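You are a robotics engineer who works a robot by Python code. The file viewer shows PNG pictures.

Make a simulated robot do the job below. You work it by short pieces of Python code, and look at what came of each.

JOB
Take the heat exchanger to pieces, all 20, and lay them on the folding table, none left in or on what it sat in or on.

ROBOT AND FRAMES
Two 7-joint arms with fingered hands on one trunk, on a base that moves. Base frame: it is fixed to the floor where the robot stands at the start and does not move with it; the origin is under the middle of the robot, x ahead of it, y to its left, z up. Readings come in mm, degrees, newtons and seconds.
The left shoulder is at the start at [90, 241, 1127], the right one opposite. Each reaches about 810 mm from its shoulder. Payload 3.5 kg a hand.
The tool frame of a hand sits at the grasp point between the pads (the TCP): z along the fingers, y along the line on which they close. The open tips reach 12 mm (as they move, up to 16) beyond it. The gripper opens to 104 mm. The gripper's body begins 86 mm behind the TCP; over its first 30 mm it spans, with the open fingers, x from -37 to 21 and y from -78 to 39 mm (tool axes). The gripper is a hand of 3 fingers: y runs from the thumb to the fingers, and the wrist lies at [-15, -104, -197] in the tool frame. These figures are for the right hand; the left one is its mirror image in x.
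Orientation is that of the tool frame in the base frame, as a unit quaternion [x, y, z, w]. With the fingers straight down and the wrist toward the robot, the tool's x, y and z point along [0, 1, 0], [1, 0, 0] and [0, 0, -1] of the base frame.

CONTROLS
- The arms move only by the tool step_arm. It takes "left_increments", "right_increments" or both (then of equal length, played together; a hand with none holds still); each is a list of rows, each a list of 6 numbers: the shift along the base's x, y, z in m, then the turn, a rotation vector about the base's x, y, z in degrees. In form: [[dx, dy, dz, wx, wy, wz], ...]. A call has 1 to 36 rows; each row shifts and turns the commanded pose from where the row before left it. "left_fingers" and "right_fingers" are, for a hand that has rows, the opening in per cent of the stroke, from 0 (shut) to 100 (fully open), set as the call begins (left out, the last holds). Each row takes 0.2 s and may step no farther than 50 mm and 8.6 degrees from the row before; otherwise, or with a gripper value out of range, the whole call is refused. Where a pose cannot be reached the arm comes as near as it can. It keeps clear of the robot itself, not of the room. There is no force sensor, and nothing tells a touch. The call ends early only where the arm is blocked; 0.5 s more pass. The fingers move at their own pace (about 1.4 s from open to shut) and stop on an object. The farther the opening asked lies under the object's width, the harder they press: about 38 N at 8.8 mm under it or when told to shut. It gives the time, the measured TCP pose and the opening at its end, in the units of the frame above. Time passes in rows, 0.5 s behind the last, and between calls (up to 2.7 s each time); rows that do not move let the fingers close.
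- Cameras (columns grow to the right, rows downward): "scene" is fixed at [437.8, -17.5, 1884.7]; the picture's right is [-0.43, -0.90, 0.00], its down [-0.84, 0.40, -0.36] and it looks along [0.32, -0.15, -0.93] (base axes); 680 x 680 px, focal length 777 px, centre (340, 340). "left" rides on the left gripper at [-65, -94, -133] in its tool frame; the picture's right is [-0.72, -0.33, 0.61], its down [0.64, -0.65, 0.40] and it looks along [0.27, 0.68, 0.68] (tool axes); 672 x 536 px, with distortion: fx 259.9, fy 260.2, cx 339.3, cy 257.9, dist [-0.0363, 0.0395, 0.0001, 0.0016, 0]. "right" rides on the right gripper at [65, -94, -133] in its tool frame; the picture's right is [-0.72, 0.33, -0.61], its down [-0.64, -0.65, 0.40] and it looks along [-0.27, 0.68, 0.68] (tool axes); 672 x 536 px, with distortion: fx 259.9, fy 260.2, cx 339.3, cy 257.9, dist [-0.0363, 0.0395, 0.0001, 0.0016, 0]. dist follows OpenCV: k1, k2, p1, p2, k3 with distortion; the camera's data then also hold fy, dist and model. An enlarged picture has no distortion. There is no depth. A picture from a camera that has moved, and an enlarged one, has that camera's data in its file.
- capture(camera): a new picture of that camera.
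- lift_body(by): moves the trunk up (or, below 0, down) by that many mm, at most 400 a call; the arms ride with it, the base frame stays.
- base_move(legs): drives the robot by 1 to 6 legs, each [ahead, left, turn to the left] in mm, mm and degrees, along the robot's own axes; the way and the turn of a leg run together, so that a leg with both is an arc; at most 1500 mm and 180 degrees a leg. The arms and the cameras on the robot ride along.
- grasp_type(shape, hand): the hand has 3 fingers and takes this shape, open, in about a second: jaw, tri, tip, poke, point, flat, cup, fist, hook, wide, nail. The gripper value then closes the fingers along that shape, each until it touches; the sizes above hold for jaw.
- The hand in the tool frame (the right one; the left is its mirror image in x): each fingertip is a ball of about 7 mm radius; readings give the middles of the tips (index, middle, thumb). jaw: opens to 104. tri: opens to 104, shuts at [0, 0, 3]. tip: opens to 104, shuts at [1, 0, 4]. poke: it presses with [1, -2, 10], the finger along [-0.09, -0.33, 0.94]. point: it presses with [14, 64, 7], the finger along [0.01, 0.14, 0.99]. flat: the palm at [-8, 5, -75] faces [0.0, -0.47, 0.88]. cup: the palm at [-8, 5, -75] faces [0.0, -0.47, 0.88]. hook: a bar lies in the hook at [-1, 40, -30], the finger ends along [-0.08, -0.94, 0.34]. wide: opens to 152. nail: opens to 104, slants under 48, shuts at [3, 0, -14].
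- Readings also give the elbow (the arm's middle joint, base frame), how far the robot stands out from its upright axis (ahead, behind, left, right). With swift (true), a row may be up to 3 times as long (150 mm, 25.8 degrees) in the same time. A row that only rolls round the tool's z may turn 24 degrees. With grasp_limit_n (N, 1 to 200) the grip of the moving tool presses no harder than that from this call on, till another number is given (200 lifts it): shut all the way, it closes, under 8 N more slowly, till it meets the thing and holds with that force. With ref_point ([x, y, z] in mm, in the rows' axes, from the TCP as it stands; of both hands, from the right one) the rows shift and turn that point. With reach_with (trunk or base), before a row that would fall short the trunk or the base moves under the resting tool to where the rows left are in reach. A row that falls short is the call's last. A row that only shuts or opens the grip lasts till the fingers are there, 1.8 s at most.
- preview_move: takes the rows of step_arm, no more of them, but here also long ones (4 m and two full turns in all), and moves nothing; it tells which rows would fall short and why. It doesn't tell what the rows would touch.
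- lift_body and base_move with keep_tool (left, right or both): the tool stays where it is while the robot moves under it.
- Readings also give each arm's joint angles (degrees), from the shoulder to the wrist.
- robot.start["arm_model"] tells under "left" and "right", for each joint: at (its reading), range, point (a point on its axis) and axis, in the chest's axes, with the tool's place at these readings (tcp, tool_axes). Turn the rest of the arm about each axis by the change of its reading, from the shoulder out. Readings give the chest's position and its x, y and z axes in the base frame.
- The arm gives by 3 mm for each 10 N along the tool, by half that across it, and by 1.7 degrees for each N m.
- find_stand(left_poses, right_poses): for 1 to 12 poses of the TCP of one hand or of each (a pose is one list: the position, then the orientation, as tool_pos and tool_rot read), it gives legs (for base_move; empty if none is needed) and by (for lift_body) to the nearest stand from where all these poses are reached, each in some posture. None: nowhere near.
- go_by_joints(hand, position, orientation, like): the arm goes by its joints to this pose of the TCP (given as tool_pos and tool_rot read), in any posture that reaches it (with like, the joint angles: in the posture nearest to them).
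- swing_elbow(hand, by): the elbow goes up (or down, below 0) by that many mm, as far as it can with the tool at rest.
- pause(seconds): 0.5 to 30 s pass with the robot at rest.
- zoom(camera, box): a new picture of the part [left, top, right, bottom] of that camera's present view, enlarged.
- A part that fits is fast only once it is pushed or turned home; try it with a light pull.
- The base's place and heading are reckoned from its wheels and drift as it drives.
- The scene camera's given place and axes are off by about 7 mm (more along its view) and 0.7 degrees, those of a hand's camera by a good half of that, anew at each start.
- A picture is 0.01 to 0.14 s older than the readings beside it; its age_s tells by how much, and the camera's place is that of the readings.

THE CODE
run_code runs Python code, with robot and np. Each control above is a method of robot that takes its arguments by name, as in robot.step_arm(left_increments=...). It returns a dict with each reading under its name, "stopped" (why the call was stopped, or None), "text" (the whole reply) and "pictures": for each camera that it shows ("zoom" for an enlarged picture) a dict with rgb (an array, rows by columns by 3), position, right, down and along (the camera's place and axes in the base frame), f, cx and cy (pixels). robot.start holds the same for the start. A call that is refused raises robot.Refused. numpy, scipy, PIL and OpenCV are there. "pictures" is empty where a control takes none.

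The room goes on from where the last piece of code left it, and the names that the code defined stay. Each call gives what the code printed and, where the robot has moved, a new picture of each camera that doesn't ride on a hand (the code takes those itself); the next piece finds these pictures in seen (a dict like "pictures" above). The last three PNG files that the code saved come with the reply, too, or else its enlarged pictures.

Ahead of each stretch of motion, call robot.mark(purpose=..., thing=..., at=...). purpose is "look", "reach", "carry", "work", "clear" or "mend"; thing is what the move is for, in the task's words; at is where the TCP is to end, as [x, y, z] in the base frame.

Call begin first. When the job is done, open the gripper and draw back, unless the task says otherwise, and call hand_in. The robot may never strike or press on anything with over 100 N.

Request:
begin()

```text
The code runs in /workdir/runs/start0.
clock: 0.0
left_tool_pos: [548.8, 131.6, 1306.8]
left_tool_rot: [0.707, 0.708, 0.0, 0.0]
left_opening: 103.2
left_shape: jaw
left_fingertips: [[-5.7, 57.6, 2.5], [10.9, 58.9, 4.4], [0.3, -59.2, 2.4]]
left_joint angles: [131.1, 14.3, -55.0, 62.1, 66.5, -115.2, 40.3]
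left_elbow: [339.9, 292.9, 1290.4]
right_tool_pos: [419.4, -218.5, 1321.1]
right_tool_rot: [0.707, 0.708, 0.0, 0.0]
right_opening: 103.7
right_shape: jaw
right_fingertips: [[5.8, 57.4, 2.9], [-11.2, 58.4, 4.2], [-0.8, -59.1, 2.5]]
right_joint angles: [149.0, 40.6, -71.6, 90.0, -81.1, 115.2, -127.3]
right_elbow: [250.5, -414.9, 1317.3]
trunk travel left (down, up): [-225.0, 529.0]
robot x, y, heading: [-0.4, 0.2, 0.1]
stands out: [626.0, 240.0, 370.0, 489.0]
chest position: [71.1, -0.6, 1131.3]
chest axes: [[0.9807, 0.0, -0.1953], [0.0, 1.0, 0.0], [0.1953, 0.0, 0.9807]]
at 0 s; pictures: scene
```

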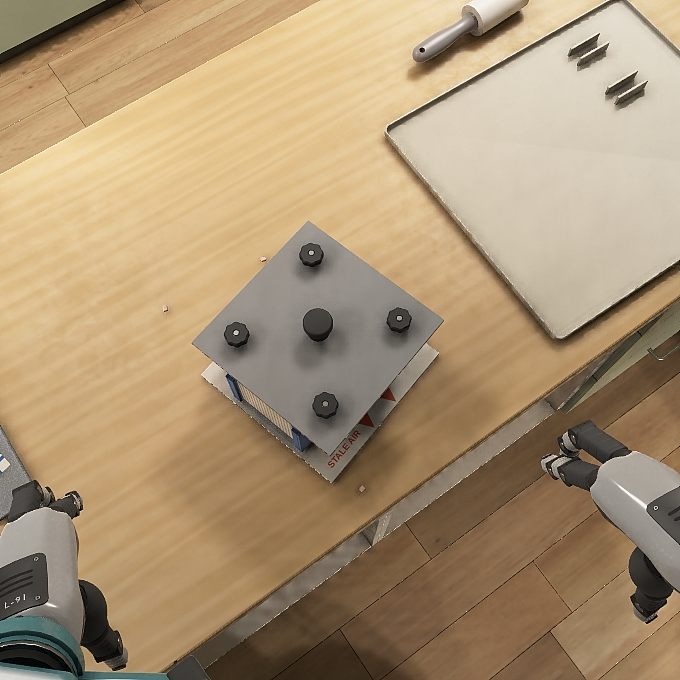

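```python
print(robot.start.keys())
for k,v in robot.start.items():
    if k not in('pictures',): print(k, v)
from PIL import Image
def save(p,name):
    Image.fromarray(np.asarray(p['rgb']).astype(np.uint8)).save(name)
r=robot.zoom(camera='scene',box=[170,200,470,500]); save(r['pictures']['zoom'],'z1.png')
l=robot.capture(camera='left'); save(l['pictures']['left'],'l.png')
r2=robot.capture(camera='right'); save(r2['pictures']['right'],'r.png')
print({k:v for k,v in r['pictures']['zoom'].items() if k!='rgb'})
print({k:v for k,v in l['pictures']['left'].items() if k!='rgb'})
```

```text
dict_keys(['stopped', 'text', 'clock', 'left_tool_pos', 'left_tool_rot', 'left_opening', 'left_shape', 'left_fingertips', 'left_joint angles', 'left_elbow', 'right_tool_pos', 'right_tool_rot', 'right_opening', 'right_shape', 'right_fingertips', 'right_joint angles', 'right_elbow', 'trunk travel left (down, up)', 'robot x, y, heading', 'stands out', 'chest position', 'chest axes', 'pictures', 'arm_model'])
stopped None
text clock: 0.0
left_tool_pos: [548.8, 131.6, 1306.8]
left_tool_rot: [0.707, 0.708, 0.0, 0.0]
left_opening: 103.2
left_shape: jaw
left_fingertips: [[-5.7, 57.6, 2.5], [10.9, 58.9, 4.4], [0.3, -59.2, 2.4]]
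left_joint angles: [131.1, 14.3, -55.0, 62.1, 66.5, -115.2, 40.3]
left_elbow: [339.9, 292.9, 1290.4]
right_tool_pos: [419.4, -218.5, 1321.1]
right_tool_rot: [0.707, 0.708, 0.0, 0.0]
right_opening: 103.7
right_shape: jaw
right_fingertips: [[5.8, 57.4, 2.9], [-11.2, 58.4, 4.2], [-0.8, -59.1, 2.5]]
right_joint angles: [149.0, 40.6, -71.6, 90.0, -81.1, 115.2, -127.3]
right_elbow: [250.5, -414.9, 1317.3]
trunk travel left (down, up): [-225.0, 529.0]
robot x, y, heading: [-0.4, 0.2, 0.1]
stands out: [626.0, 240.0, 370.0, 489.0]
chest position: [71.1, -0.6, 1131.3]
chest axes: [[0.9807, 0.0, -0.1953], [0.0, 1.0, 0.0], [0.1953, 0.0, 0.9807]]
clock 0.0
left_tool_pos [548.8, 131.6, 1306.8]
left_tool_rot [0.707, 0.708, 0.0, 0.0]
left_opening 103.2
left_shape jaw
left_fingertips [[-5.7, 57.6, 2.5], [10.9, 58.9, 4.4], [0.3, -59.2, 2.4]]
left_joint angles [131.1, 14.3, -55.0, 62.1, 66.5, -115.2, 40.3]
left_elbow [339.9, 292.9, 1290.4]
right_tool_pos [419.4, -218.5, 1321.1]
right_tool_rot [0.707, 0.708, 0.0, 0.0]
right_opening 103.7
right_shape jaw
right_fingertips [[5.8, 57.4, 2.9], [-11.2, 58.4, 4.2], [-0.8, -59.1, 2.5]]
right_joint angles [149.0, 40.6, -71.6, 90.0, -81.1, 115.2, -127.3]
right_elbow [250.5, -414.9, 1317.3]
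trunk travel left (down, up) [-225.0, 529.0]
robot x, y, heading [-0.4, 0.2, 0.1]
stands out [626.0, 240.0, 370.0, 489.0]
chest position [71.1, -0.6, 1131.3]
chest axes [[0.9807, 0.0, -0.1953], [0.0, 1.0, 0.0], [0.1953, 0.0, 0.9807]]
arm_model {'left': {'at': [131.15, 14.32, -54.97, 62.11, 66.51, -115.17, 40.31], 'range': [[-66.0, 170.0], [-23.0, 147.0], [-147.0, 147.0], [2.0, 144.0], [-164.0, 164.0], [-115.0, 115.0], [-172.0, 172.0]], 'point': [[20.0, 173.5, 0.0], [20.0, 240.5, 0.0], [86.0, 262.9, 57.7], [233.6, 292.3, 208.5], [267.8, 257.1, 288.2], [294.7, 146.3, 439.3], [335.8, 146.3, 402.7]], 'axis': [[0.0, -1.0, 0.0], [-0.658, 0.0, 0.753], [-0.7296, -0.2473, -0.6376], [0.6457, -0.5562, -0.5231], [-0.1422, 0.5855, -0.7981], [-0.4306, -0.7626, -0.4827], [-0.7462, -0.0001, 0.6658]], 'slides': [False, False, False, False, False, False, False], 'tcp': [435.7, 131.2, 266.3], 'tool_axes': [[-0.0001, 1.0, 0.0], [0.9808, 0.0001, 0.1952], [0.1952, 0.0, -0.9808]]}, 'right': {'at': [148.96, 40.56, -71.57, 89.97, -81.05, 115.16, -127.25], 'range': [[-66.0, 170.0], [-23.0, 147.0], [-147.0, 147.0], [2.0, 144.0], [-164.0, 164.0], [-115.0, 115.0], [-172.0, 172.0]], 'point': [[20.0, -173.5, 0.0], [20.0, -240.5, 0.0], [55.5, -299.4, 58.9], [139.5, -415.9, 216.2], [155.0, -370.4, 296.5], [164.0, -234.1, 427.5], [205.0, -234.1, 390.9]], 'axis': [[0.0, -1.0, 0.0], [0.8568, 0.0, -0.5157], [0.3918, -0.6502, 0.6509], [-0.9188, -0.2401, 0.3131], [0.0475, 0.7204, 0.6919], [-0.5299, 0.6054, -0.5939], [0.7462, 0.0, -0.6657]], 'slides': [False, False, False, False, False, False, False], 'tcp': [305.0, -219.0, 254.5], 'tool_axes': [[0.0, 1.0, 0.0], [0.9807, -0.0001, 0.1953], [0.1953, 0.0, -0.9807]]}}
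{'position': array([ 437.8,  -17.5, 1884.7]), 'right': array([-0.4318, -0.902 ,  0.    ]), 'down': array([-0.8431,  0.4035, -0.3555]), 'along': array([ 0.3207, -0.1535, -0.9347]), 'f': 1761.2, 'cx': 385.3, 'cy': 317.3, 'age_s': 0.071}
{'position': array([ 456.2,   66.8, 1440.9]), 'right': array([-0.3266, -0.7187, -0.6139]), 'down': array([-0.6522,  0.6415, -0.4039]), 'along': array([ 0.684 ,  0.2686, -0.6782]), 'f': 259.9, 'cx': 339.3, 'cy': 257.9, 'fy': 260.2, 'dist': array([-0.0363,  0.0395,  0.0001,  0.0016,  0.    ]), 'model': 'radial', 'age_s': 0.093}
at 0 s; pictures: z1.png, l.png, r.png
```

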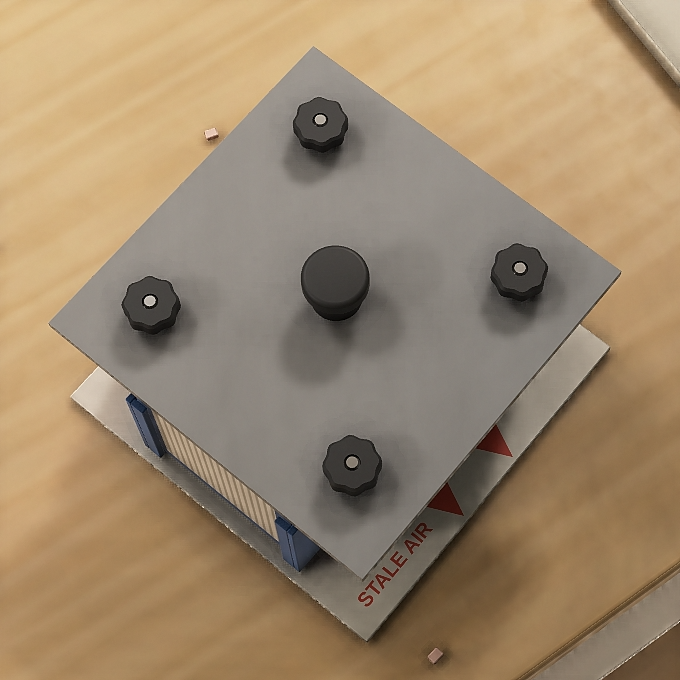

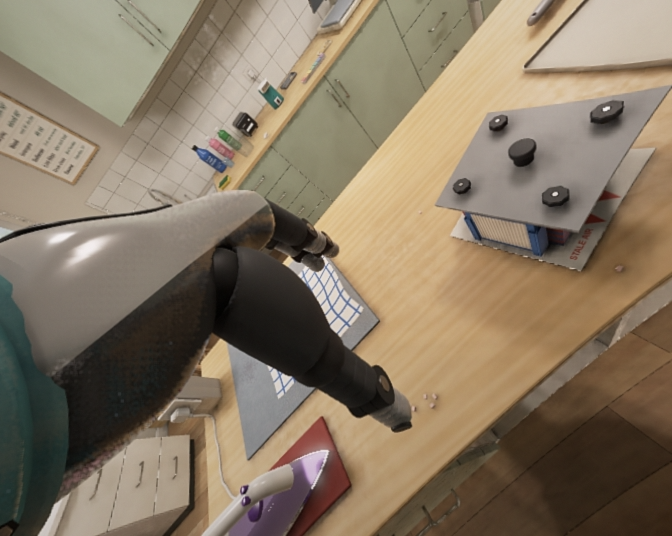

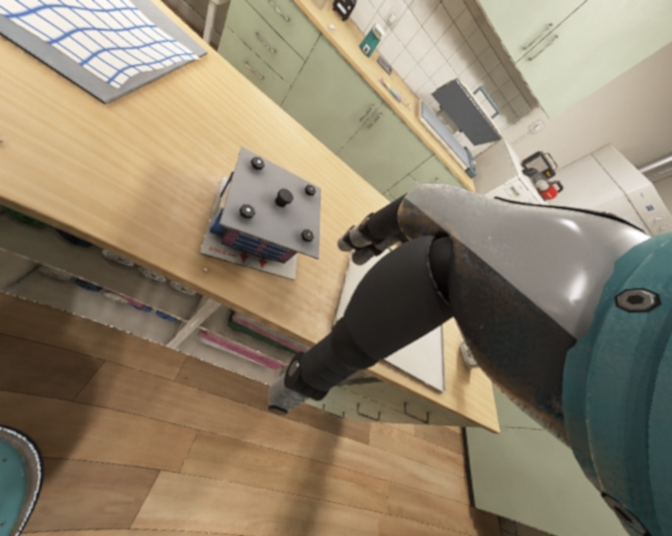

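```python
a=robot.zoom(camera='left',box=[420,70,672,300]); save(a['pictures']['zoom'],'z1.png'); PL0=a['pictures']['zoom']
a=robot.zoom(camera='right',box=[185,135,345,295]); save(a['pictures']['zoom'],'z2.png'); PR0=a['pictures']['zoom']
a=robot.zoom(camera='scene',box=[380,0,680,345]); save(a['pictures']['zoom'],'z3.png'); PS1=a['pictures']['zoom']
for p in (PL0,PR0,PS1): print(p['rgb'].shape,{k:v for k,v in p.items() if k!='rgb'})
```

```text
(538, 672, 3) {'position': array([ 456.2,   66.8, 1440.9]), 'right': array([-0.3266, -0.7187, -0.6139]), 'down': array([-0.6522,  0.6415, -0.4039]), 'along': array([ 0.684 ,  0.2686, -0.6782]), 'f': 604.5, 'cx': -129.1, 'cy': 439.3, 'age_s': 0.093}
(538, 672, 3) {'position': array([ 324.9, -153.3, 1454.7]), 'right': array([ 0.3275, -0.7195,  0.6124]), 'down': array([-0.653 , -0.6409, -0.4036]), 'along': array([ 0.6828, -0.2677, -0.6797]), 'f': 865.4, 'cx': 586.2, 'cy': 412.9, 'age_s': 0.075}
(680, 680, 3) {'position': array([ 437.8,  -17.5, 1884.7]), 'right': array([-0.4318, -0.902 ,  0.    ]), 'down': array([-0.8431,  0.4035, -0.3555]), 'along': array([ 0.3207, -0.1535, -0.9347]), 'f': 1531.4, 'cx': 9.9, 'cy': 670.1, 'age_s': 0.071}
at 0 s; pictures: z1.png, z2.png, z3.png
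```

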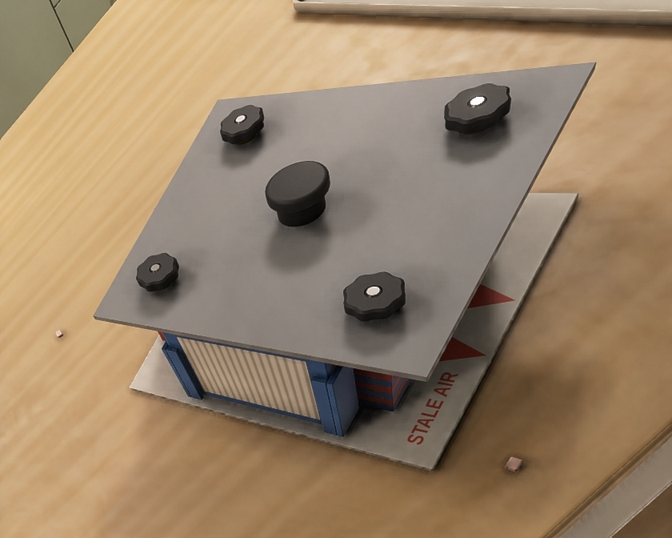

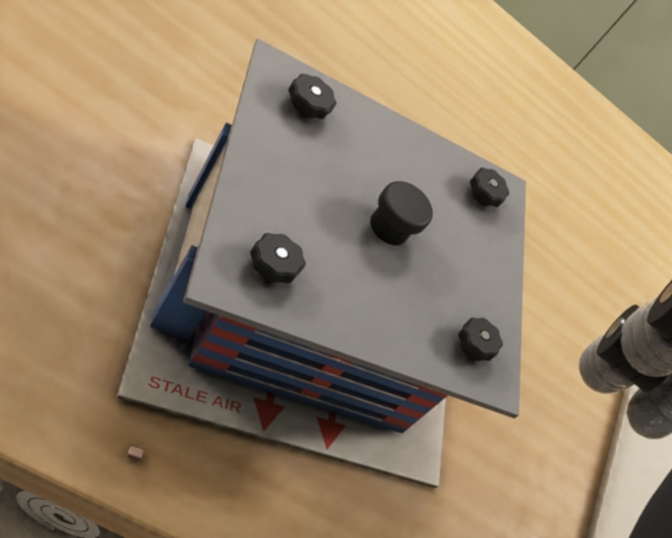

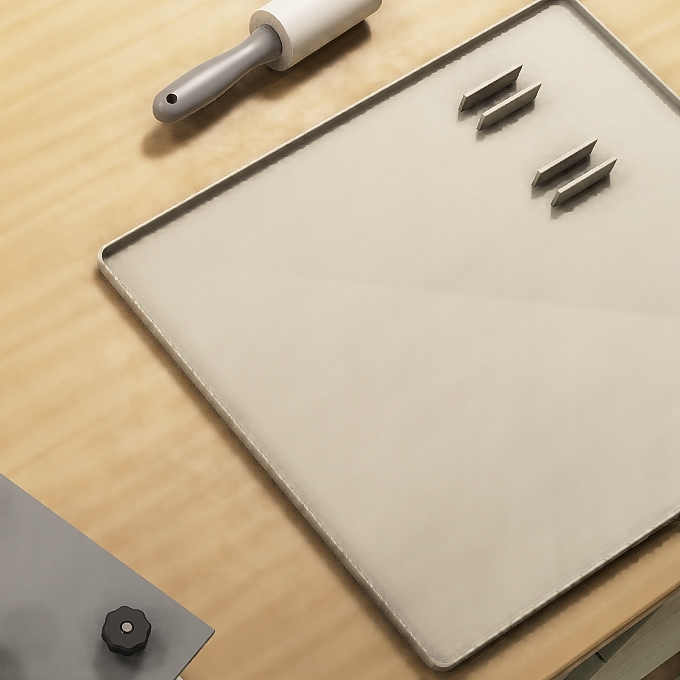

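```python
import cv2
from scipy.spatial.transform import Rotation as Rot
np.set_printoptions(precision=1,suppress=True,linewidth=160)
PS0=r['pictures']['zoom']
S0=robot.start['pictures']['scene']
def ray(p,u,v):
    if 'dist' in p and p.get('dist') is not None:
        K=np.array([[p['f'],0,p['cx']],[0,p['fy'],p['cy']],[0,0,1]])
        x,y=cv2.undistortPoints(np.array([[[u,v]]],float),K,np.array(p['dist'],float))[0,0]
    else:
        x=(u-p['cx'])/p['f']; y=(v-p['cy'])/p['f']
    d=np.array(p['along'])+x*np.array(p['right'])+y*np.array(p['down'])
    return np.array(p['position'],float), d/np.linalg.norm(d)
def onz(p,u,v,z):
    o,d=ray(p,u,v); return o+d*(z-o[2])/d[2]
def tri(*obs):
    A=np.zeros((3,3));b=np.zeros(3);rs=[]
    for p,u,v in obs:
        o,d=ray(p,u,v);M=np.eye(3)-np.outer(d,d);A+=M;b+=M@o;rs.append((o,M))
    X=np.linalg.solve(A,b)
    return X,np.array([np.linalg.norm(M@(X-o)) for o,M in rs])
def proj(p,X):
    d=np.array(X,float)-np.array(p['position'])
    x=d@p['right']/(d@p['along']);y=d@p['down']/(d@p['along'])
    if 'dist' in p:
        k1,k2,p1,p2,k3=p['dist'];r2=x*x+y*y;s=1+k1*r2+k2*r2*r2
        x,y=x*s+2*p1*x*y+p2*(r2+2*x*x),y*s+p1*(r2+2*y*y)+2*p2*x*y
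        return np.array([p['f']*x+p['cx'],p['fy']*y+p['cy']])
    return np.array([p['f']*x+p['cx'],p['f']*y+p['cy']])
pts={
'rodNL':((352,462),(373.5,291),(282,253)),
'rodNR':((519.5,268),(477,101.5),(485,336)),
'rodFL':((150,301),(155.5,268),(316,91)),
'rodFR':((320,119.5),(240.5,119),(493,183)),
'lidNL':((363,578),(428,376),(185,299)),
'lidNR':((621,271),(595,63),(518,414)),
'lidFL':((49,324),(94,317),(257,39)),
'lidFR':((314,47),(217,100),(526,181)),
'baseNL':((369,639),(433,468),(118,396)),
'baseNR':((609,348),(578,194),(439,484)),
'baseFL':((70,398),(130,388),(195,140)),
'knob':((335,278),(297,184),(405,205)),
'crumb':((435,655),(514,463),(135,452)),
}
for k,(s,l,rr) in pts.items():
    print(k,*tri((PS0,*s),(PL0,*l),(PR0,*rr)), ' LR', *tri((PL0,*l),(PR0,*rr)))
```

```text
rodNL [ 659.3 -104.7 1056.7] [2.1 1.1 1.7]  LR [ 656.5 -103.4 1059.5] [0.1 0.1]
rodNR [ 716.3 -225.2 1056.3] [1.5 0.4 1.4]  LR [ 714.4 -223.5 1058.2] [0.1 0.1]
rodFL [ 780.1  -47.5 1056.2] [2.9 1.2 2.1]  LR [ 776.8  -46.  1058.9] [0.2 0.2]
rodFR [ 836.5 -167.8 1056.8] [2.7 0.8 2. ]  LR [ 833.9 -165.7 1058.8] [0. 0.]
lidNL [ 608.1  -86.7 1039. ] [2.5 1.2 2.4]  LR [ 605.1  -85.6 1042.4] [0.8 0.8]
lidNR [ 697.6 -275.3 1040.7] [1.9 0.7 1.6]  LR [ 695.7 -273.  1042.9] [0.1 0.1]
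lidFL [ 797.9    3.8 1038.8] [3.3 1.8 2.1]  LR [ 794.5    5.1 1041.4] [0.6 0.6]
lidFR [ 886.6 -185.8 1040.9] [3.3 1.8 1.7]  LR [ 886.7 -184.1 1040.9] [0.5 0.5]
baseNL [600.  -84.1 923.5] [2.8 1.3 1.9]  LR [597.7 -82.8 926.9] [0.1 0.1]
baseNR [ 693.5 -281.6  927.3] [1.5 1.5 1.4]  LR [ 692.9 -280.2  928.6] [1.2 1.2]
baseFL [800.6  11.9 921.8] [2.8 1.6 1.6]  LR [798.4  13.  923.9] [0.5 0.5]
knob [ 747.1 -135.7 1066.5] [2.7 0.5 2.7]  LR [ 743.1 -133.5 1069.9] [0.7 0.7]
crumb [ 576.7 -113.6  924.8] [2.  1.3 1.2]  LR [ 574.7 -112.6  927.8] [0.1 0.1]
at 0 s; pictures: none, as the robot has not moved
```

```python
a=robot.zoom(camera='left',box=[455,175,595,285]); save(a['pictures']['zoom'],'z1.png'); PL1=a['pictures']['zoom']
a=robot.zoom(camera='right',box=[200,195,310,285]); save(a['pictures']['zoom'],'z2.png'); PR1=a['pictures']['zoom']
a=robot.zoom(camera='scene',box=[210,340,360,490]); save(a['pictures']['zoom'],'z3.png'); PS2=a['pictures']['zoom']
```

```text
at 0 s; pictures: z1.png, z2.png, z3.png
```

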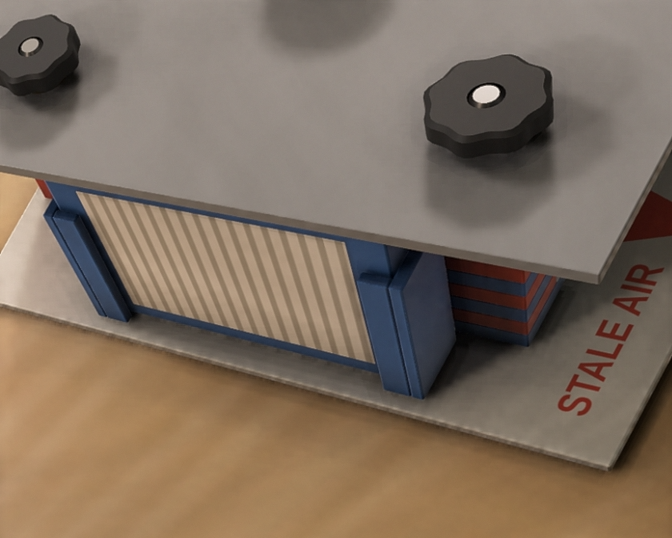

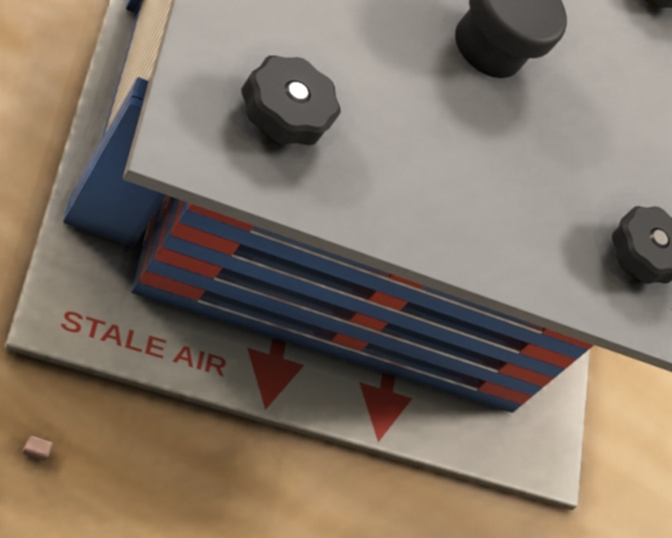

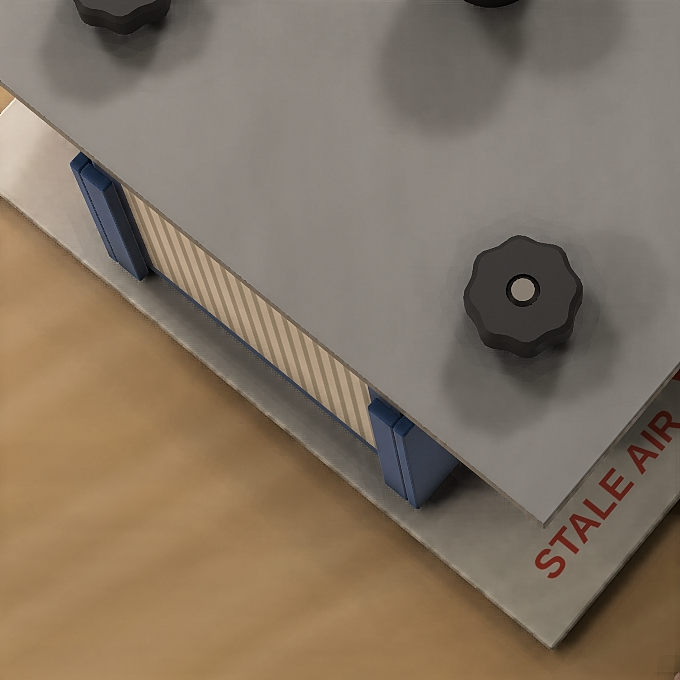

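```python
def ortho(p,z,x0,x1,y0,y1,s=1.0,grid=100):
    # picture: up = +x, right = -y
    H=int((x1-x0)*s);W=int((y1-y0)*s)
    xs=x1-(np.arange(H)+.5)/s; ys=y1-(np.arange(W)+.5)/s
    X,Y=np.meshgrid(xs,ys,indexing='ij')
    d=np.stack([X,Y,np.full_like(X,z)],-1)-np.array(p['position'])
    w=d@p['along'];x=d@p['right']/w;y=d@p['down']/w
    if 'dist' in p:
        k1,k2,p1,p2,k3=p['dist'];r2=x*x+y*y;sc=1+k1*r2+k2*r2*r2
        x,y=x*sc+2*p1*x*y+p2*(r2+2*x*x),y*sc+p1*(r2+2*y*y)+2*p2*x*y
        u=p['f']*x+p['cx'];v=p['fy']*y+p['cy']; u[(w<=0)|(r2>3.5)]=-10
    else:
        u=p['f']*x+p['cx'];v=p['f']*y+p['cy'];u[w<=0]=-10
    im=cv2.remap(np.asarray(p['rgb']).astype(np.uint8),u.astype(np.float32),v.astype(np.float32),cv2.INTER_LINEAR).copy()
    if grid:
        for gx in range(int(np.ceil(x0/grid))*grid,int(x1)+1,grid):
            r_=int((x1-gx)*s);cv2.line(im,(0,r_),(W,r_),(0,255,255),1);cv2.putText(im,str(gx),(2,r_-2),0,.4,(255,0,255),1)
        for gy in range(int(np.ceil(y0/grid))*grid,int(y1)+1,grid):
            c=int((y1-gy)*s);cv2.line(im,(c,0),(c,H),(0,255,255),1);cv2.putText(im,str(gy),(c+2,12),0,.4,(255,0,255),1)
    return im
Image.fromarray(ortho(S0,922,400,1300,-900,700,0.7)).save('o1.png')
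Image.fromarray(ortho(l['pictures']['left'],922,400,1300,-900,900,0.6)).save('o2.png')
Image.fromarray(ortho(r2['pictures']['right'],922,400,1300,-1100,700,0.6)).save('o3.png')
```

```text
Traceback (most recent call last):
  File "code5", line 23, in <module>
    Image.fromarray(ortho(l['pictures']['left'],922,400,1300,-900,900,0.6)).save('o2.png')
                          ~^^^^^^^^^^^^
TypeError: tuple indices must be integers or slices, not str
at 0 s; pictures: o1.png
```

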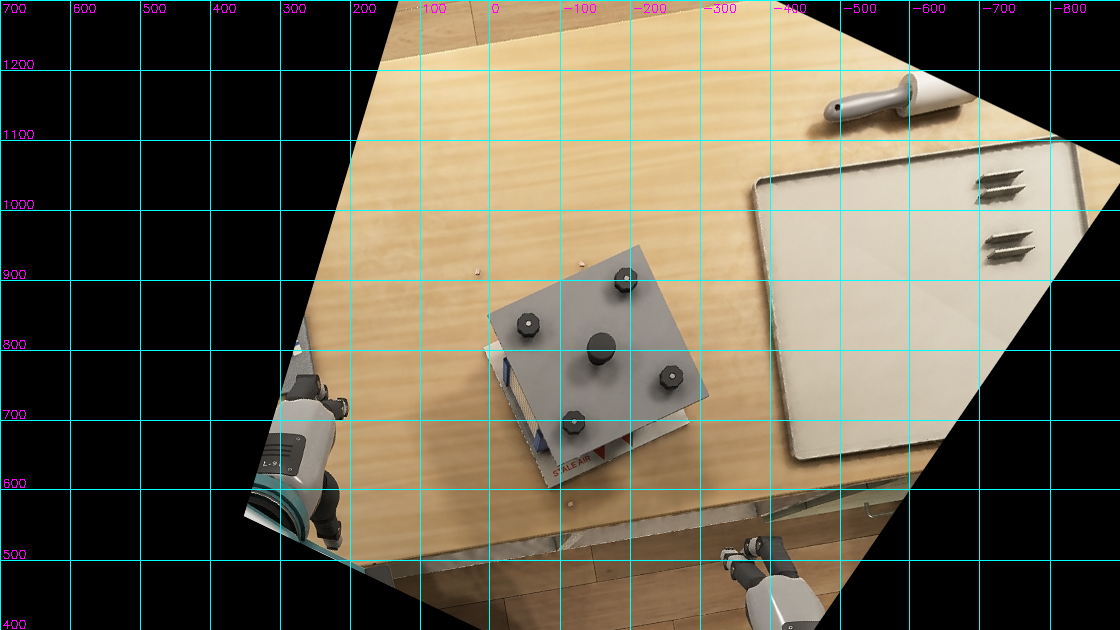

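```python
LF0=robot.capture(camera='left')['pictures']['left']; RF0=robot.capture(camera='right')['pictures']['right']
Image.fromarray(ortho(LF0,924,400,1300,-900,900,0.6)).save('o2.png')
Image.fromarray(ortho(RF0,924,400,1300,-1100,700,0.6)).save('o3.png')
a=robot.zoom(camera='left',box=[0,70,130,200]); save(a['pictures']['zoom'],'z1.png')
```

```text
at 0 s; pictures: o2.png, o3.png, z1.png
```

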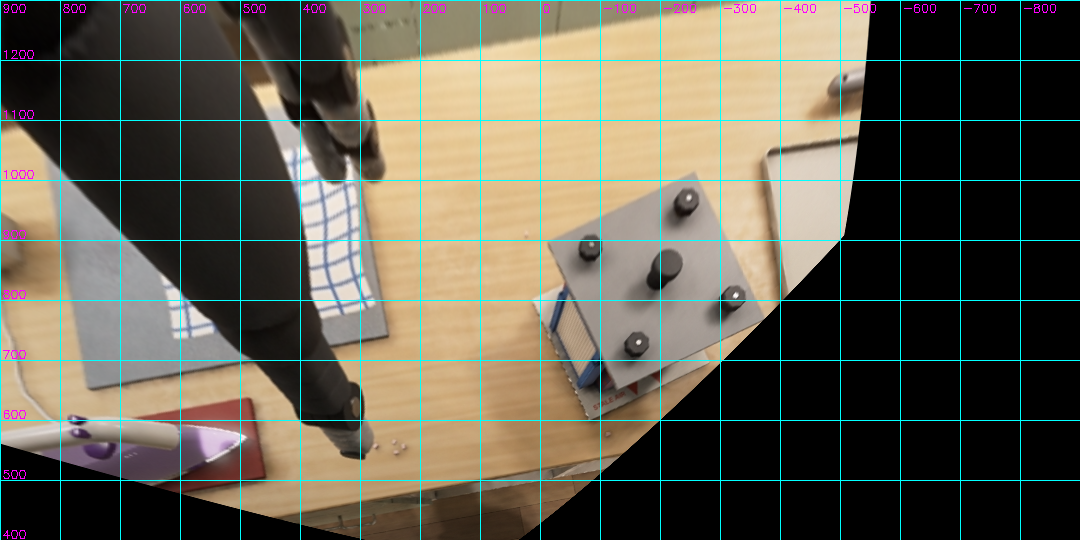

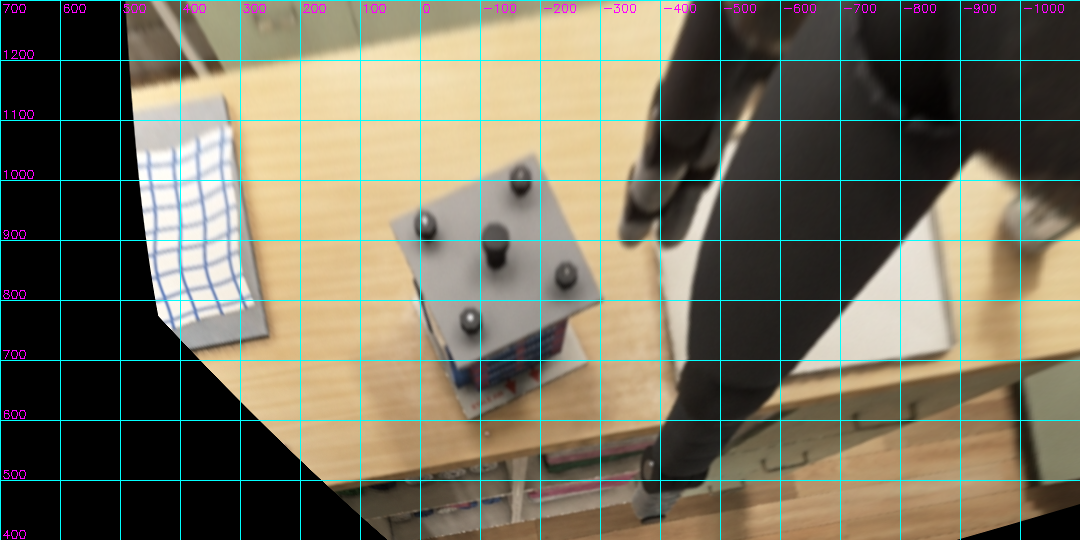

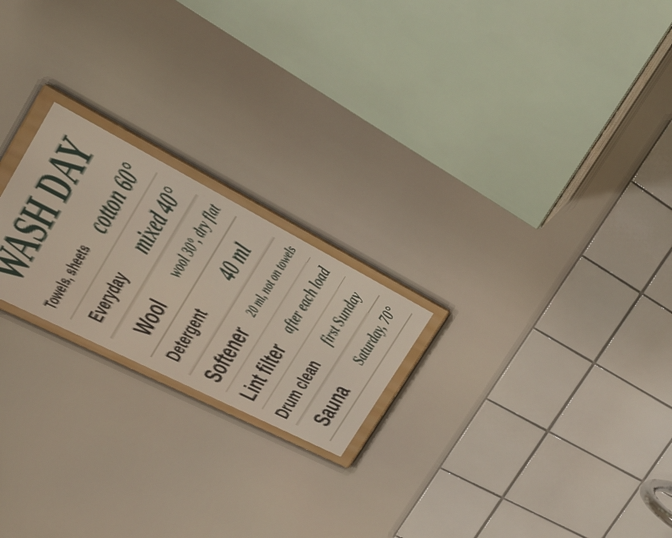

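```python
C=np.array([745.4,-134.6]);th=np.radians(25.5)
e1=np.array([np.cos(th),np.sin(th)]);e2=np.array([-np.sin(th),np.cos(th)])
def loc(X): 
    d=np.array(X[:2])-C; return np.array([d@e1,d@e2,X[2]])
def glob(a,b,z): return np.r_[C+a*e1+b*e2,z]
X,e=tri((PL1,529,345),(PR1,134,291));print('stack NL bottom',X,e,loc(X))
for z in (926,927,928): print('NR bottom',loc(onz(PR1,514,411,z)),'NL',loc(onz(PR1,134,291,z)),loc(onz(PL1,529,345,z)))
def onplane(p,u,v,axis,val):
    o,d=ray(p,u,v);n=np.r_[(e1,e2)[axis],0];t=(val-(o-np.r_[C,0])@n)/(d@n);return loc(o+t*d)
a0=loc(X)[0]
for uv in [(200,301),(204,290),(217,277),(221,266),(235,255),(239,244),(250,231),(362,350),(369,341),(381,331),(386,321),(403,310),(408,300),(419,288),(479,389),(486,381),(498,371),(505,363),(520,352),(527,344)]:
    print(uv,onplane(PR1,*uv,0,a0))
print('guide',[loc(onz(PL1,*uv,927)) for uv in [(384,392),(410,398),(423,398),(456,335),(131,320),(108,318)]])
print('table R corner',onz(RF0,499,432,923), onz(RF0,492,385,923))
print('base corners',[loc(np.array(x)) for x in ([597.7,-82.8,926.9],[692.9,-280.2,928.6],[798.4,13,923.9])])
for b in ([420,300,540,450],):
    a=robot.zoom(camera='right',box=b); save(a['pictures']['zoom'],'z1.png')
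a=robot.zoom(camera='left',box=[150,330,450,536]); save(a['pictures']['zoom'],'z2.png')
a=robot.zoom(camera='scene',box=[345,265,458,378]); save(a['pictures']['zoom'],'z3.png'); PS3=a['pictures']['zoom']
```

```text
stack NL bottom [642.7 -98.4 929.4] [0.7 0.7] [-77.1  76.9 929.4]
NR bottom [-74.7 -78.2 926. ] NL [-74.6  75.7 926. ] [-76.9  76.  926. ]
NR bottom [-75.3 -77.7 927. ] NL [-75.2  75.9 927. ] [-77.1  76.4 927. ]
NR bottom [-75.9 -77.3 928. ] NL [-75.8  76.1 928. ] [-77.3  76.9 928. ]
(200, 301) [-77.1  55.2 937.6]
(204, 290) [-77.1  56.5 945.9]
(217, 277) [-77.1  55.5 957.1]
(221, 266) [-77.1  56.7 964.9]
(235, 255) [-77.1  55.1 974.7]
(239, 244) [-77.1  56.3 982.1]
(250, 231) [-77.1  56.  992. ]
(362, 350) [-77.1  -6.2 939.6]
(369, 341) [-77.1  -5.6 947.5]
(381, 331) [-77.1  -6.4 957.1]
(386, 321) [-77.1  -5.  965. ]
(403, 310) [-77.1  -6.9 975.9]
(408, 300) [-77.1  -5.5 983.4]
(419, 288) [-77.1  -5.3 993.3]
(479, 389) [-77.1 -56.3 938.4]
(486, 381) [-77.1 -55.6 946. ]
(498, 371) [-77.1 -55.8 956.1]
(505, 363) [-77.1 -55.1 963.4]
(520, 352) [-77.1 -55.9 974.4]
(527, 344) [-77.1 -55.3 981.4]
guide [array([-46.2, 106.1, 927. ]), array([-54. , 105.8, 927. ]), array([-57.5, 104.5, 927. ]), array([-57.1,  78.8, 927. ]), array([ 44.9, 104. , 927. ]), array([ 53.6, 105.7, 927. ])]
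table R corner [  738.4 -1207.6   923. ] [  896.3 -1189.6   923. ]
base corners [array([-111. ,  110.3,  926.9]), array([-110.1, -108.8,  928.6]), array([111.4, 110.4, 923.9])]
at 0 s; pictures: z1.png, z2.png, z3.png
```

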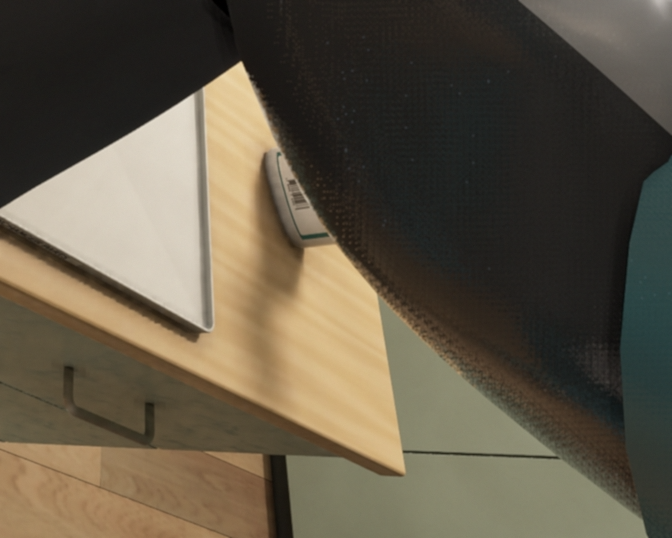

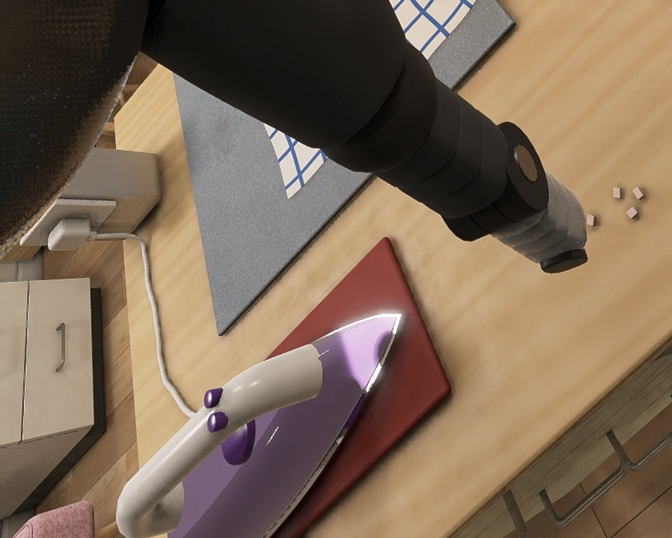

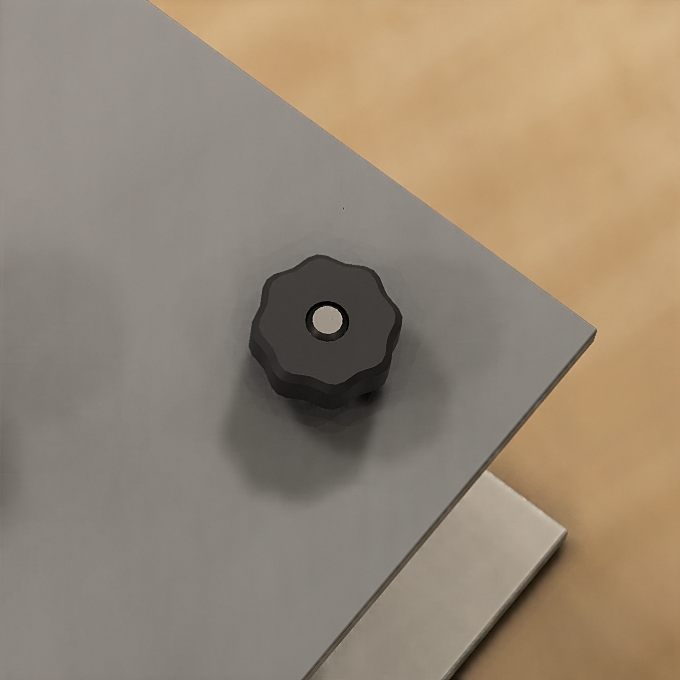

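```python
def Rdown(yaw,tilt=0,tiltax=None):
    # yaw: direction of tool y (thumb->fingers) from base x, deg
    R0=np.array([[0,1,0],[1,0,0],[0,0,-1]],float).T
    R=Rot.from_euler('z',yaw,degrees=True).as_matrix()@R0
    if tilt: R=Rot.from_rotvec(np.radians(tilt)*np.array(tiltax,float)).as_matrix()@R
    return R
def quat(R): return Rot.from_matrix(R).as_quat().tolist()
for yaw in (0,45,90,-45):
  for tilt in (0,25):
    q=quat(Rdown(yaw,tilt,[0,-1,0]))
    try:
        a=robot.find_stand(right_poses=[[1300,-241,935]+q]); print(yaw,tilt,a['text'])
    except Exception as e: print(e)
print(a.keys())
a=robot.zoom(camera='right',box=[0,380,160,536]); save(a['pictures']['zoom'],'z1.png')
for uv in [(200,645),(400,499),(600,355),(680,298)]: print('front',onz(S0,*uv,921))
for uv in [(0,173),(170,85),(335,0)]: print('far',onz(S0,*uv,921))
```

```text
0 0 legs: None
by: None
0 25 legs: [[300.0, -225.0, 0.0], [0.0, 0.0, 60.0]]
by: -100.0
45 0 legs: None
by: None
45 25 legs: [[375.0, -450.0, 0.0], [0.0, 0.0, 90.0]]
by: 0.0
90 0 legs: None
by: None
90 25 legs: None
by: None
-45 0 legs: None
by: None
-45 25 legs: [[375.0, -450.0, 0.0], [0.0, 0.0, 90.0]]
by: -100.0
dict_keys(['stopped', 'text', 'legs', 'by', 'pictures'])
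front [498.4 132.7 921. ]
front [ 547.6 -152.   921. ]
front [ 601.5 -475.6  921. ]
front [ 624.5 -617.5  921. ]
far [1213.5  155.9  921. ]
far [1252.9 -121.8  921. ]
far [1294.2 -418.6  921. ]
at 0 s; pictures: scene, z1.png
```

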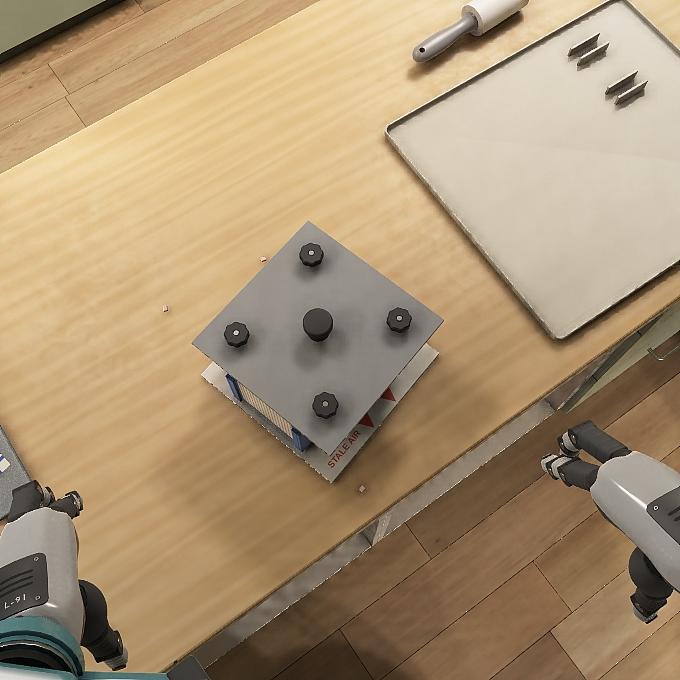

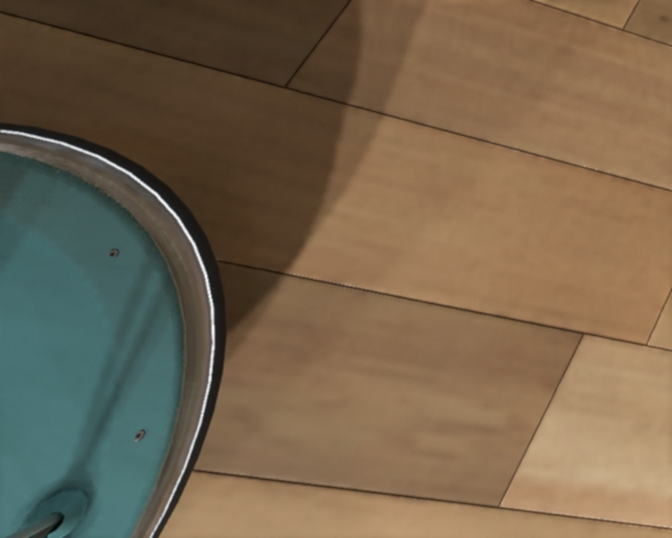

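```python
AM=robot.start['arm_model']
st=dict(robot.start)
def rv(axis,deg): return Rot.from_rotvec(np.radians(deg)*np.array(axis)/np.linalg.norm(axis)).as_matrix()
def fk(h,q,full=False):
    m=AM[h];R=np.eye(3);t=np.zeros(3);axs=[];ps=[]
    for i in range(7):
        p=np.array(m['point'][i]);ax=np.array(m['axis'][i]);ax=ax/np.linalg.norm(ax)
        axs.append(R@ax);ps.append(R@p+t)
        a=np.radians(q[i]-m['at'][i]);K=np.array([[0,-ax[2],ax[1]],[ax[2],0,-ax[0]],[-ax[1],ax[0],0]])
        Ri=np.eye(3)+np.sin(a)*K+(1-np.cos(a))*K@K
        t=t+R@(p-Ri@p);R=R@Ri
    P=R@np.array(m['tcp'])+t;Rt=R@np.array(m['tool_axes']).T
    return (P,Rt,np.array(axs),np.array(ps)) if full else (P,Rt)
def pose(h,s=None):
    s=s or st
    return np.array(s[h+'_tool_pos'],float),Rot.from_quat(s[h+'_tool_rot']).as_matrix()
def yawof(R): return np.degrees(np.arctan2(R[1,1],R[0,1]))
def prev(h,rows):
    return robot.preview_move(**{h+'_increments':rows})['text']
P0,R0=pose('right')
for tgt in ([480,-241,1057],[480,-100,1057],[560,-150,1057],[400,-150,1057]):
  for sgn in (1,-1):
    d=(np.array(tgt)-P0)/1000
    rows=[[*d,0,0,0]]+[[0,0,0,0,0,sgn*15]]*20
    print(tgt,sgn,prev('right',rows)[:500]);print()
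```

```text
[480, -241, 1057] 1 right hand would fall short: row 5, 6, 7, 8, 9, 10, 11, 12, 13, 14, 15, 16 (row 5: joint 7 at its end (1 is at the shoulder); short by 0.0 mm and 17.0 degrees; another posture of the arm reaches the last pose; with reach_with the robot looks for a place from which the rows are in reach)
right fingertips at the last pose, as now bent (base frame): [[514.0, -289.0, 1054.0], [500.0, -298.0, 1053.0], [450.0, -190.0, 1055.0]]

[480, -241, 1057] -1 every row is in reach
right fingertips at the last pose, as now bent (base frame): [[503.0, -188.0, 1054.0], [519.0, -196.0, 1053.0], [450.0, -293.0, 1055.0]]

[480, -100, 1057] 1 right hand would fall short: row 6, 7, 8, 9, 10, 11, 12, 13, 14, 15, 16, 17 (row 6: joint 7 at its end (1 is at the shoulder); short by 0.0 mm and 14.0 degrees; another posture of the arm reaches the last pose; with reach_with the robot looks for a place from which the rows are in reach)
right fingertips at the last pose, as now bent (base frame): [[514.0, -148.0, 1054.0], [500.0, -157.0, 1053.0], [450.0, -49.0, 1055.0]]

[480, -100, 1057] -1 every row is in reach
right fingertips at the last pose, as now bent (base frame): [[503.0, -47.0, 1054.0], [519.0, -55.0, 1053.0], [450.0, -152.0, 1055.0]]

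[560, -150, 1057] 1 right hand would fall short: row 5, 6, 7, 8, 9, 10, 11, 12, 13, 14, 15, 16, 17 (row 5: joint 7 at its end (1 is at the shoulder); short by 1.0 mm and 14.0 degrees; another posture of the arm reaches the last pose; with reach_with the robot looks for a place from which the rows are in reach)
right fingertips at the last pose, as now bent (base frame): [[594.0, -198.0, 1054.0], [580.0, -207.0, 1053.0], [530.0, -99.0, 1055.0]]

[560, -150, 1057] -1 right hand would fall short: row 10, 11, 12, 13, 14, 15, 16, 17, 18, 19, 20 (row 10: joint 3, 6 at its end (1 is at the shoulder); short by 1.0 mm and 11.0 degrees; another posture of the arm reaches the last pose; with reach_with the robot looks for a place from which the rows are in reach)
right fingertips at the last pose, as now bent (base frame): [[583.0, -97.0, 1054.0], [599.0, -105.0, 1053.0], [530.0, -202.0, 1055.0]]

[400, -150, 1057] 1 right hand would fall short: row 6, 7, 8, 9, 10, 11, 12, 13, 14, 15, 16, 17, 18 (row 6: joint 7 at its end (1 is at the shoulder); short by 0.0 mm and 6.0 degrees; another posture of the arm reaches the last pose; with reach_with the robot looks for a place from which the rows are in reach)
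right fingertips at the last pose, as now bent (base frame): [[434.0, -198.0, 1054.0], [420.0, -207.0, 1053.0], [370.0, -99.0, 1055.0]]

[400, -150, 1057] -1 every row is in reach
right fingertips at the last pose, as now bent (base frame): [[423.0, -97.0, 1054.0], [439.0, -105.0, 1053.0], [370.0, -202.0, 1055.0]]
at 0 s; pictures: scene
```

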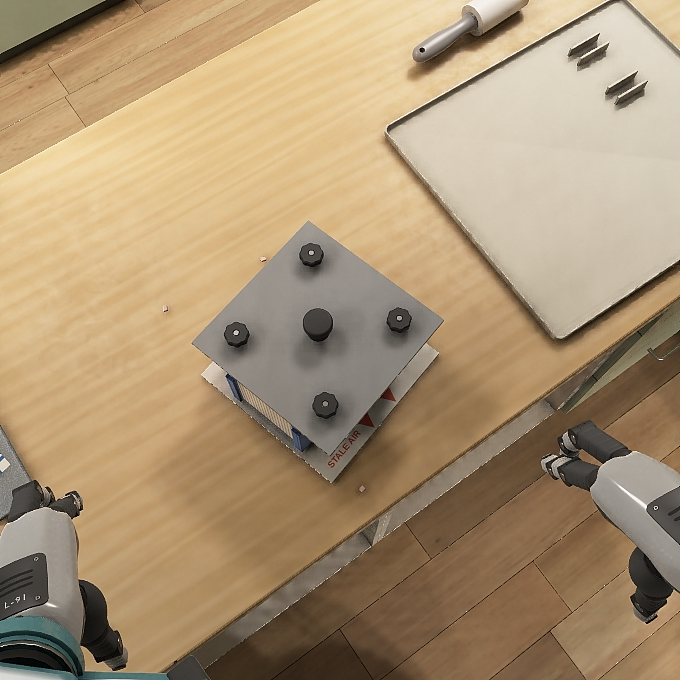

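```python
import re
ta=np.radians(8.8);nT=np.array([np.cos(ta),np.sin(ta)]);mT=np.array([-np.sin(ta),np.cos(ta)]);PT=np.array([545.,-152.])
def T2B(d,t): return PT+d*nT+t*mT
def B2T(P): 
    v=np.array(P[:2])-PT;return np.array([v@nT,v@mT])
nuts={'NL':[656.5,-103.4],'NR':[714.4,-223.5],'FL':[776.8,-46.],'FR':[833.9,-165.7]}
def firstshort(txt):
    m=re.search(r'fall short: row (\d+)',txt)
    why=re.search(r'\(row \d+: ([^(;]*)',txt)
    return (int(m.group(1)),why.group(1)) if m else (None,'')
B=T2B(-275,10);hd=8.8
for h,names in (('right',['NR','FR','NL']),('left',['NL','FL'])):
  P0,R0=pose(h)
  for nm in names:
    rel=Rot.from_euler('z',-hd,degrees=True).apply(np.r_[np.array(nuts[nm])-B,0])
    for dz in (0,120,240):
      out=[]
      for sgn in (1,-1):
        d=(np.array([rel[0],rel[1],1057-dz])-P0)/1000
        rows=[[*d,0,0,0]]+[[0,0,0,0,0,sgn*15]]*21
        k,why=firstshort(prev(h,rows))
        out.append((sgn*15*((k or 23)-2),why))
      print(h,nm,rel[:2],dz,out)
```

```text
right NR [ 431.5 -106.6] 0 [(60, 'joint 7 at its end '), (-300, 'joint 1, 3, 7 at its end ')]
right NR [ 431.5 -106.6] 120 [(60, 'joint 7 at its end '), (-285, 'joint 3, 7 at its end ')]
right NR [ 431.5 -106.6] 240 [(75, 'joint 3, 7 at its end '), (-315, '')]
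right FR [558.4 -67.7] 0 [(45, 'joint 7 at its end '), (-105, 'joint 3, 6 at its end ')]
right FR [558.4 -67.7] 120 [(45, 'joint 7 at its end '), (-120, 'joint 2, 3, 6 at its end ')]
right FR [558.4 -67.7] 240 [(45, 'joint 7 at its end '), (-120, 'joint 2, 6 at its end ')]
right NL [392.6  21. ] 0 [(75, 'joint 7 at its end '), (-300, 'joint 1, 7 at its end ')]
right NL [392.6  21. ] 120 [(75, 'joint 7 at its end '), (-315, '')]
right NL [392.6  21. ] 240 [(120, 'joint 3, 5 at its end '), (-300, 'joint 5, 7 at its end ')]
left NL [392.6  21. ] 0 [(120, 'joint 5, 7 at its end '), (-255, 'joint 6, 7 at its end ')]
left NL [392.6  21. ] 120 [(105, 'joint 2, 7 at its end '), (-315, '')]
left NL [392.6  21. ] 240 [(60, 'joint 6, 7 at its end '), (-315, '')]
left FL [520.3  59.3] 0 [(120, 'joint 3, 6 at its end '), (-165, 'joint 5, 6 at its end ')]
left FL [520.3  59.3] 120 [(135, 'joint 3, 7 at its end '), (-210, 'joint 6, 7 at its end ')]
left FL [520.3  59.3] 240 [(135, 'joint 3, 7 at its end '), (-210, 'joint 6, 7 at its end ')]
at 0 s; pictures: scene
```

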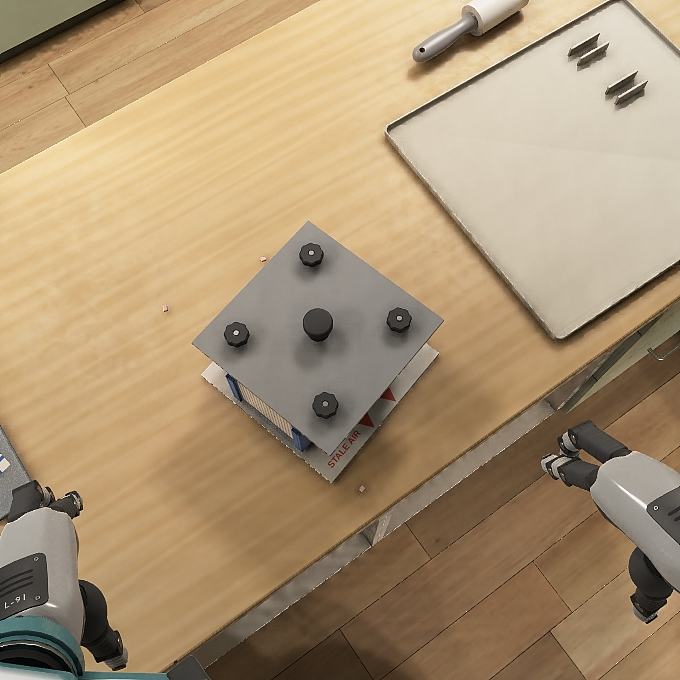

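```python
h='right';P0,R0=pose(h)
def rollrange(h,B,hd,xy,z):
    P0,R0=pose(h)
    rel=Rot.from_euler('z',-hd,degrees=True).apply(np.r_[np.array(xy)-B,0]);out=[]
    for sgn in (1,-1):
        d=(np.array([rel[0],rel[1],z])-P0)/1000
        rows=[[*d,0,0,0]]+[[0,0,0,0,0,sgn*15]]*21
        k,why=firstshort(prev(h,rows)); out.append(sgn*15*((k or 23)-2))
    return out
for tb,hd in ((60,20),(100,24),(160,24),(160,36),(220,36),(260,46)):
  for dz in (0,120):
    B=T2B(-275,tb)
    print(tb,hd,dz,{nm:rollrange('right',B,hd,nuts[nm],1057-dz) for nm in nuts})
```

```text
60 20 0 {'NL': [75, -285], 'NR': [45, -300], 'FL': [60, -135], 'FR': [30, -150]}
60 20 120 {'NL': [-15, 15], 'NR': [-15, 15], 'FL': [60, -300], 'FR': [45, -315]}
100 24 0 {'NL': [-15, 15], 'NR': [-15, 15], 'FL': [45, -315], 'FR': [30, -315]}
100 24 120 {'NL': [-15, 15], 'NR': [-15, 15], 'FL': [45, -300], 'FR': [30, -315]}
160 24 0 {'NL': [-15, 15], 'NR': [30, 0], 'FL': [45, -315], 'FR': [15, -165]}
160 24 120 {'NL': [-15, 15], 'NR': [-15, 15], 'FL': [45, -300], 'FR': [15, -315]}
160 36 0 {'NL': [-15, 15], 'NR': [15, 0], 'FL': [30, -315], 'FR': [0, -105]}
160 36 120 {'NL': [-15, 15], 'NR': [-15, 15], 'FL': [30, -315], 'FR': [0, -315]}
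220 36 0 {'NL': [-15, 15], 'NR': [0, -30], 'FL': [15, -315], 'FR': [0, -315]}
220 36 120 {'NL': [-15, 15], 'NR': [-15, 15], 'FL': [15, -15], 'FR': [0, -315]}
260 46 0 {'NL': [-15, 15], 'NR': [-15, 15], 'FL': [0, -315], 'FR': [-15, 15]}
260 46 120 {'NL': [-15, 15], 'NR': [-15, 15], 'FL': [0, -15], 'FR': [-15, 15]}
at 0 s; pictures: scene
```

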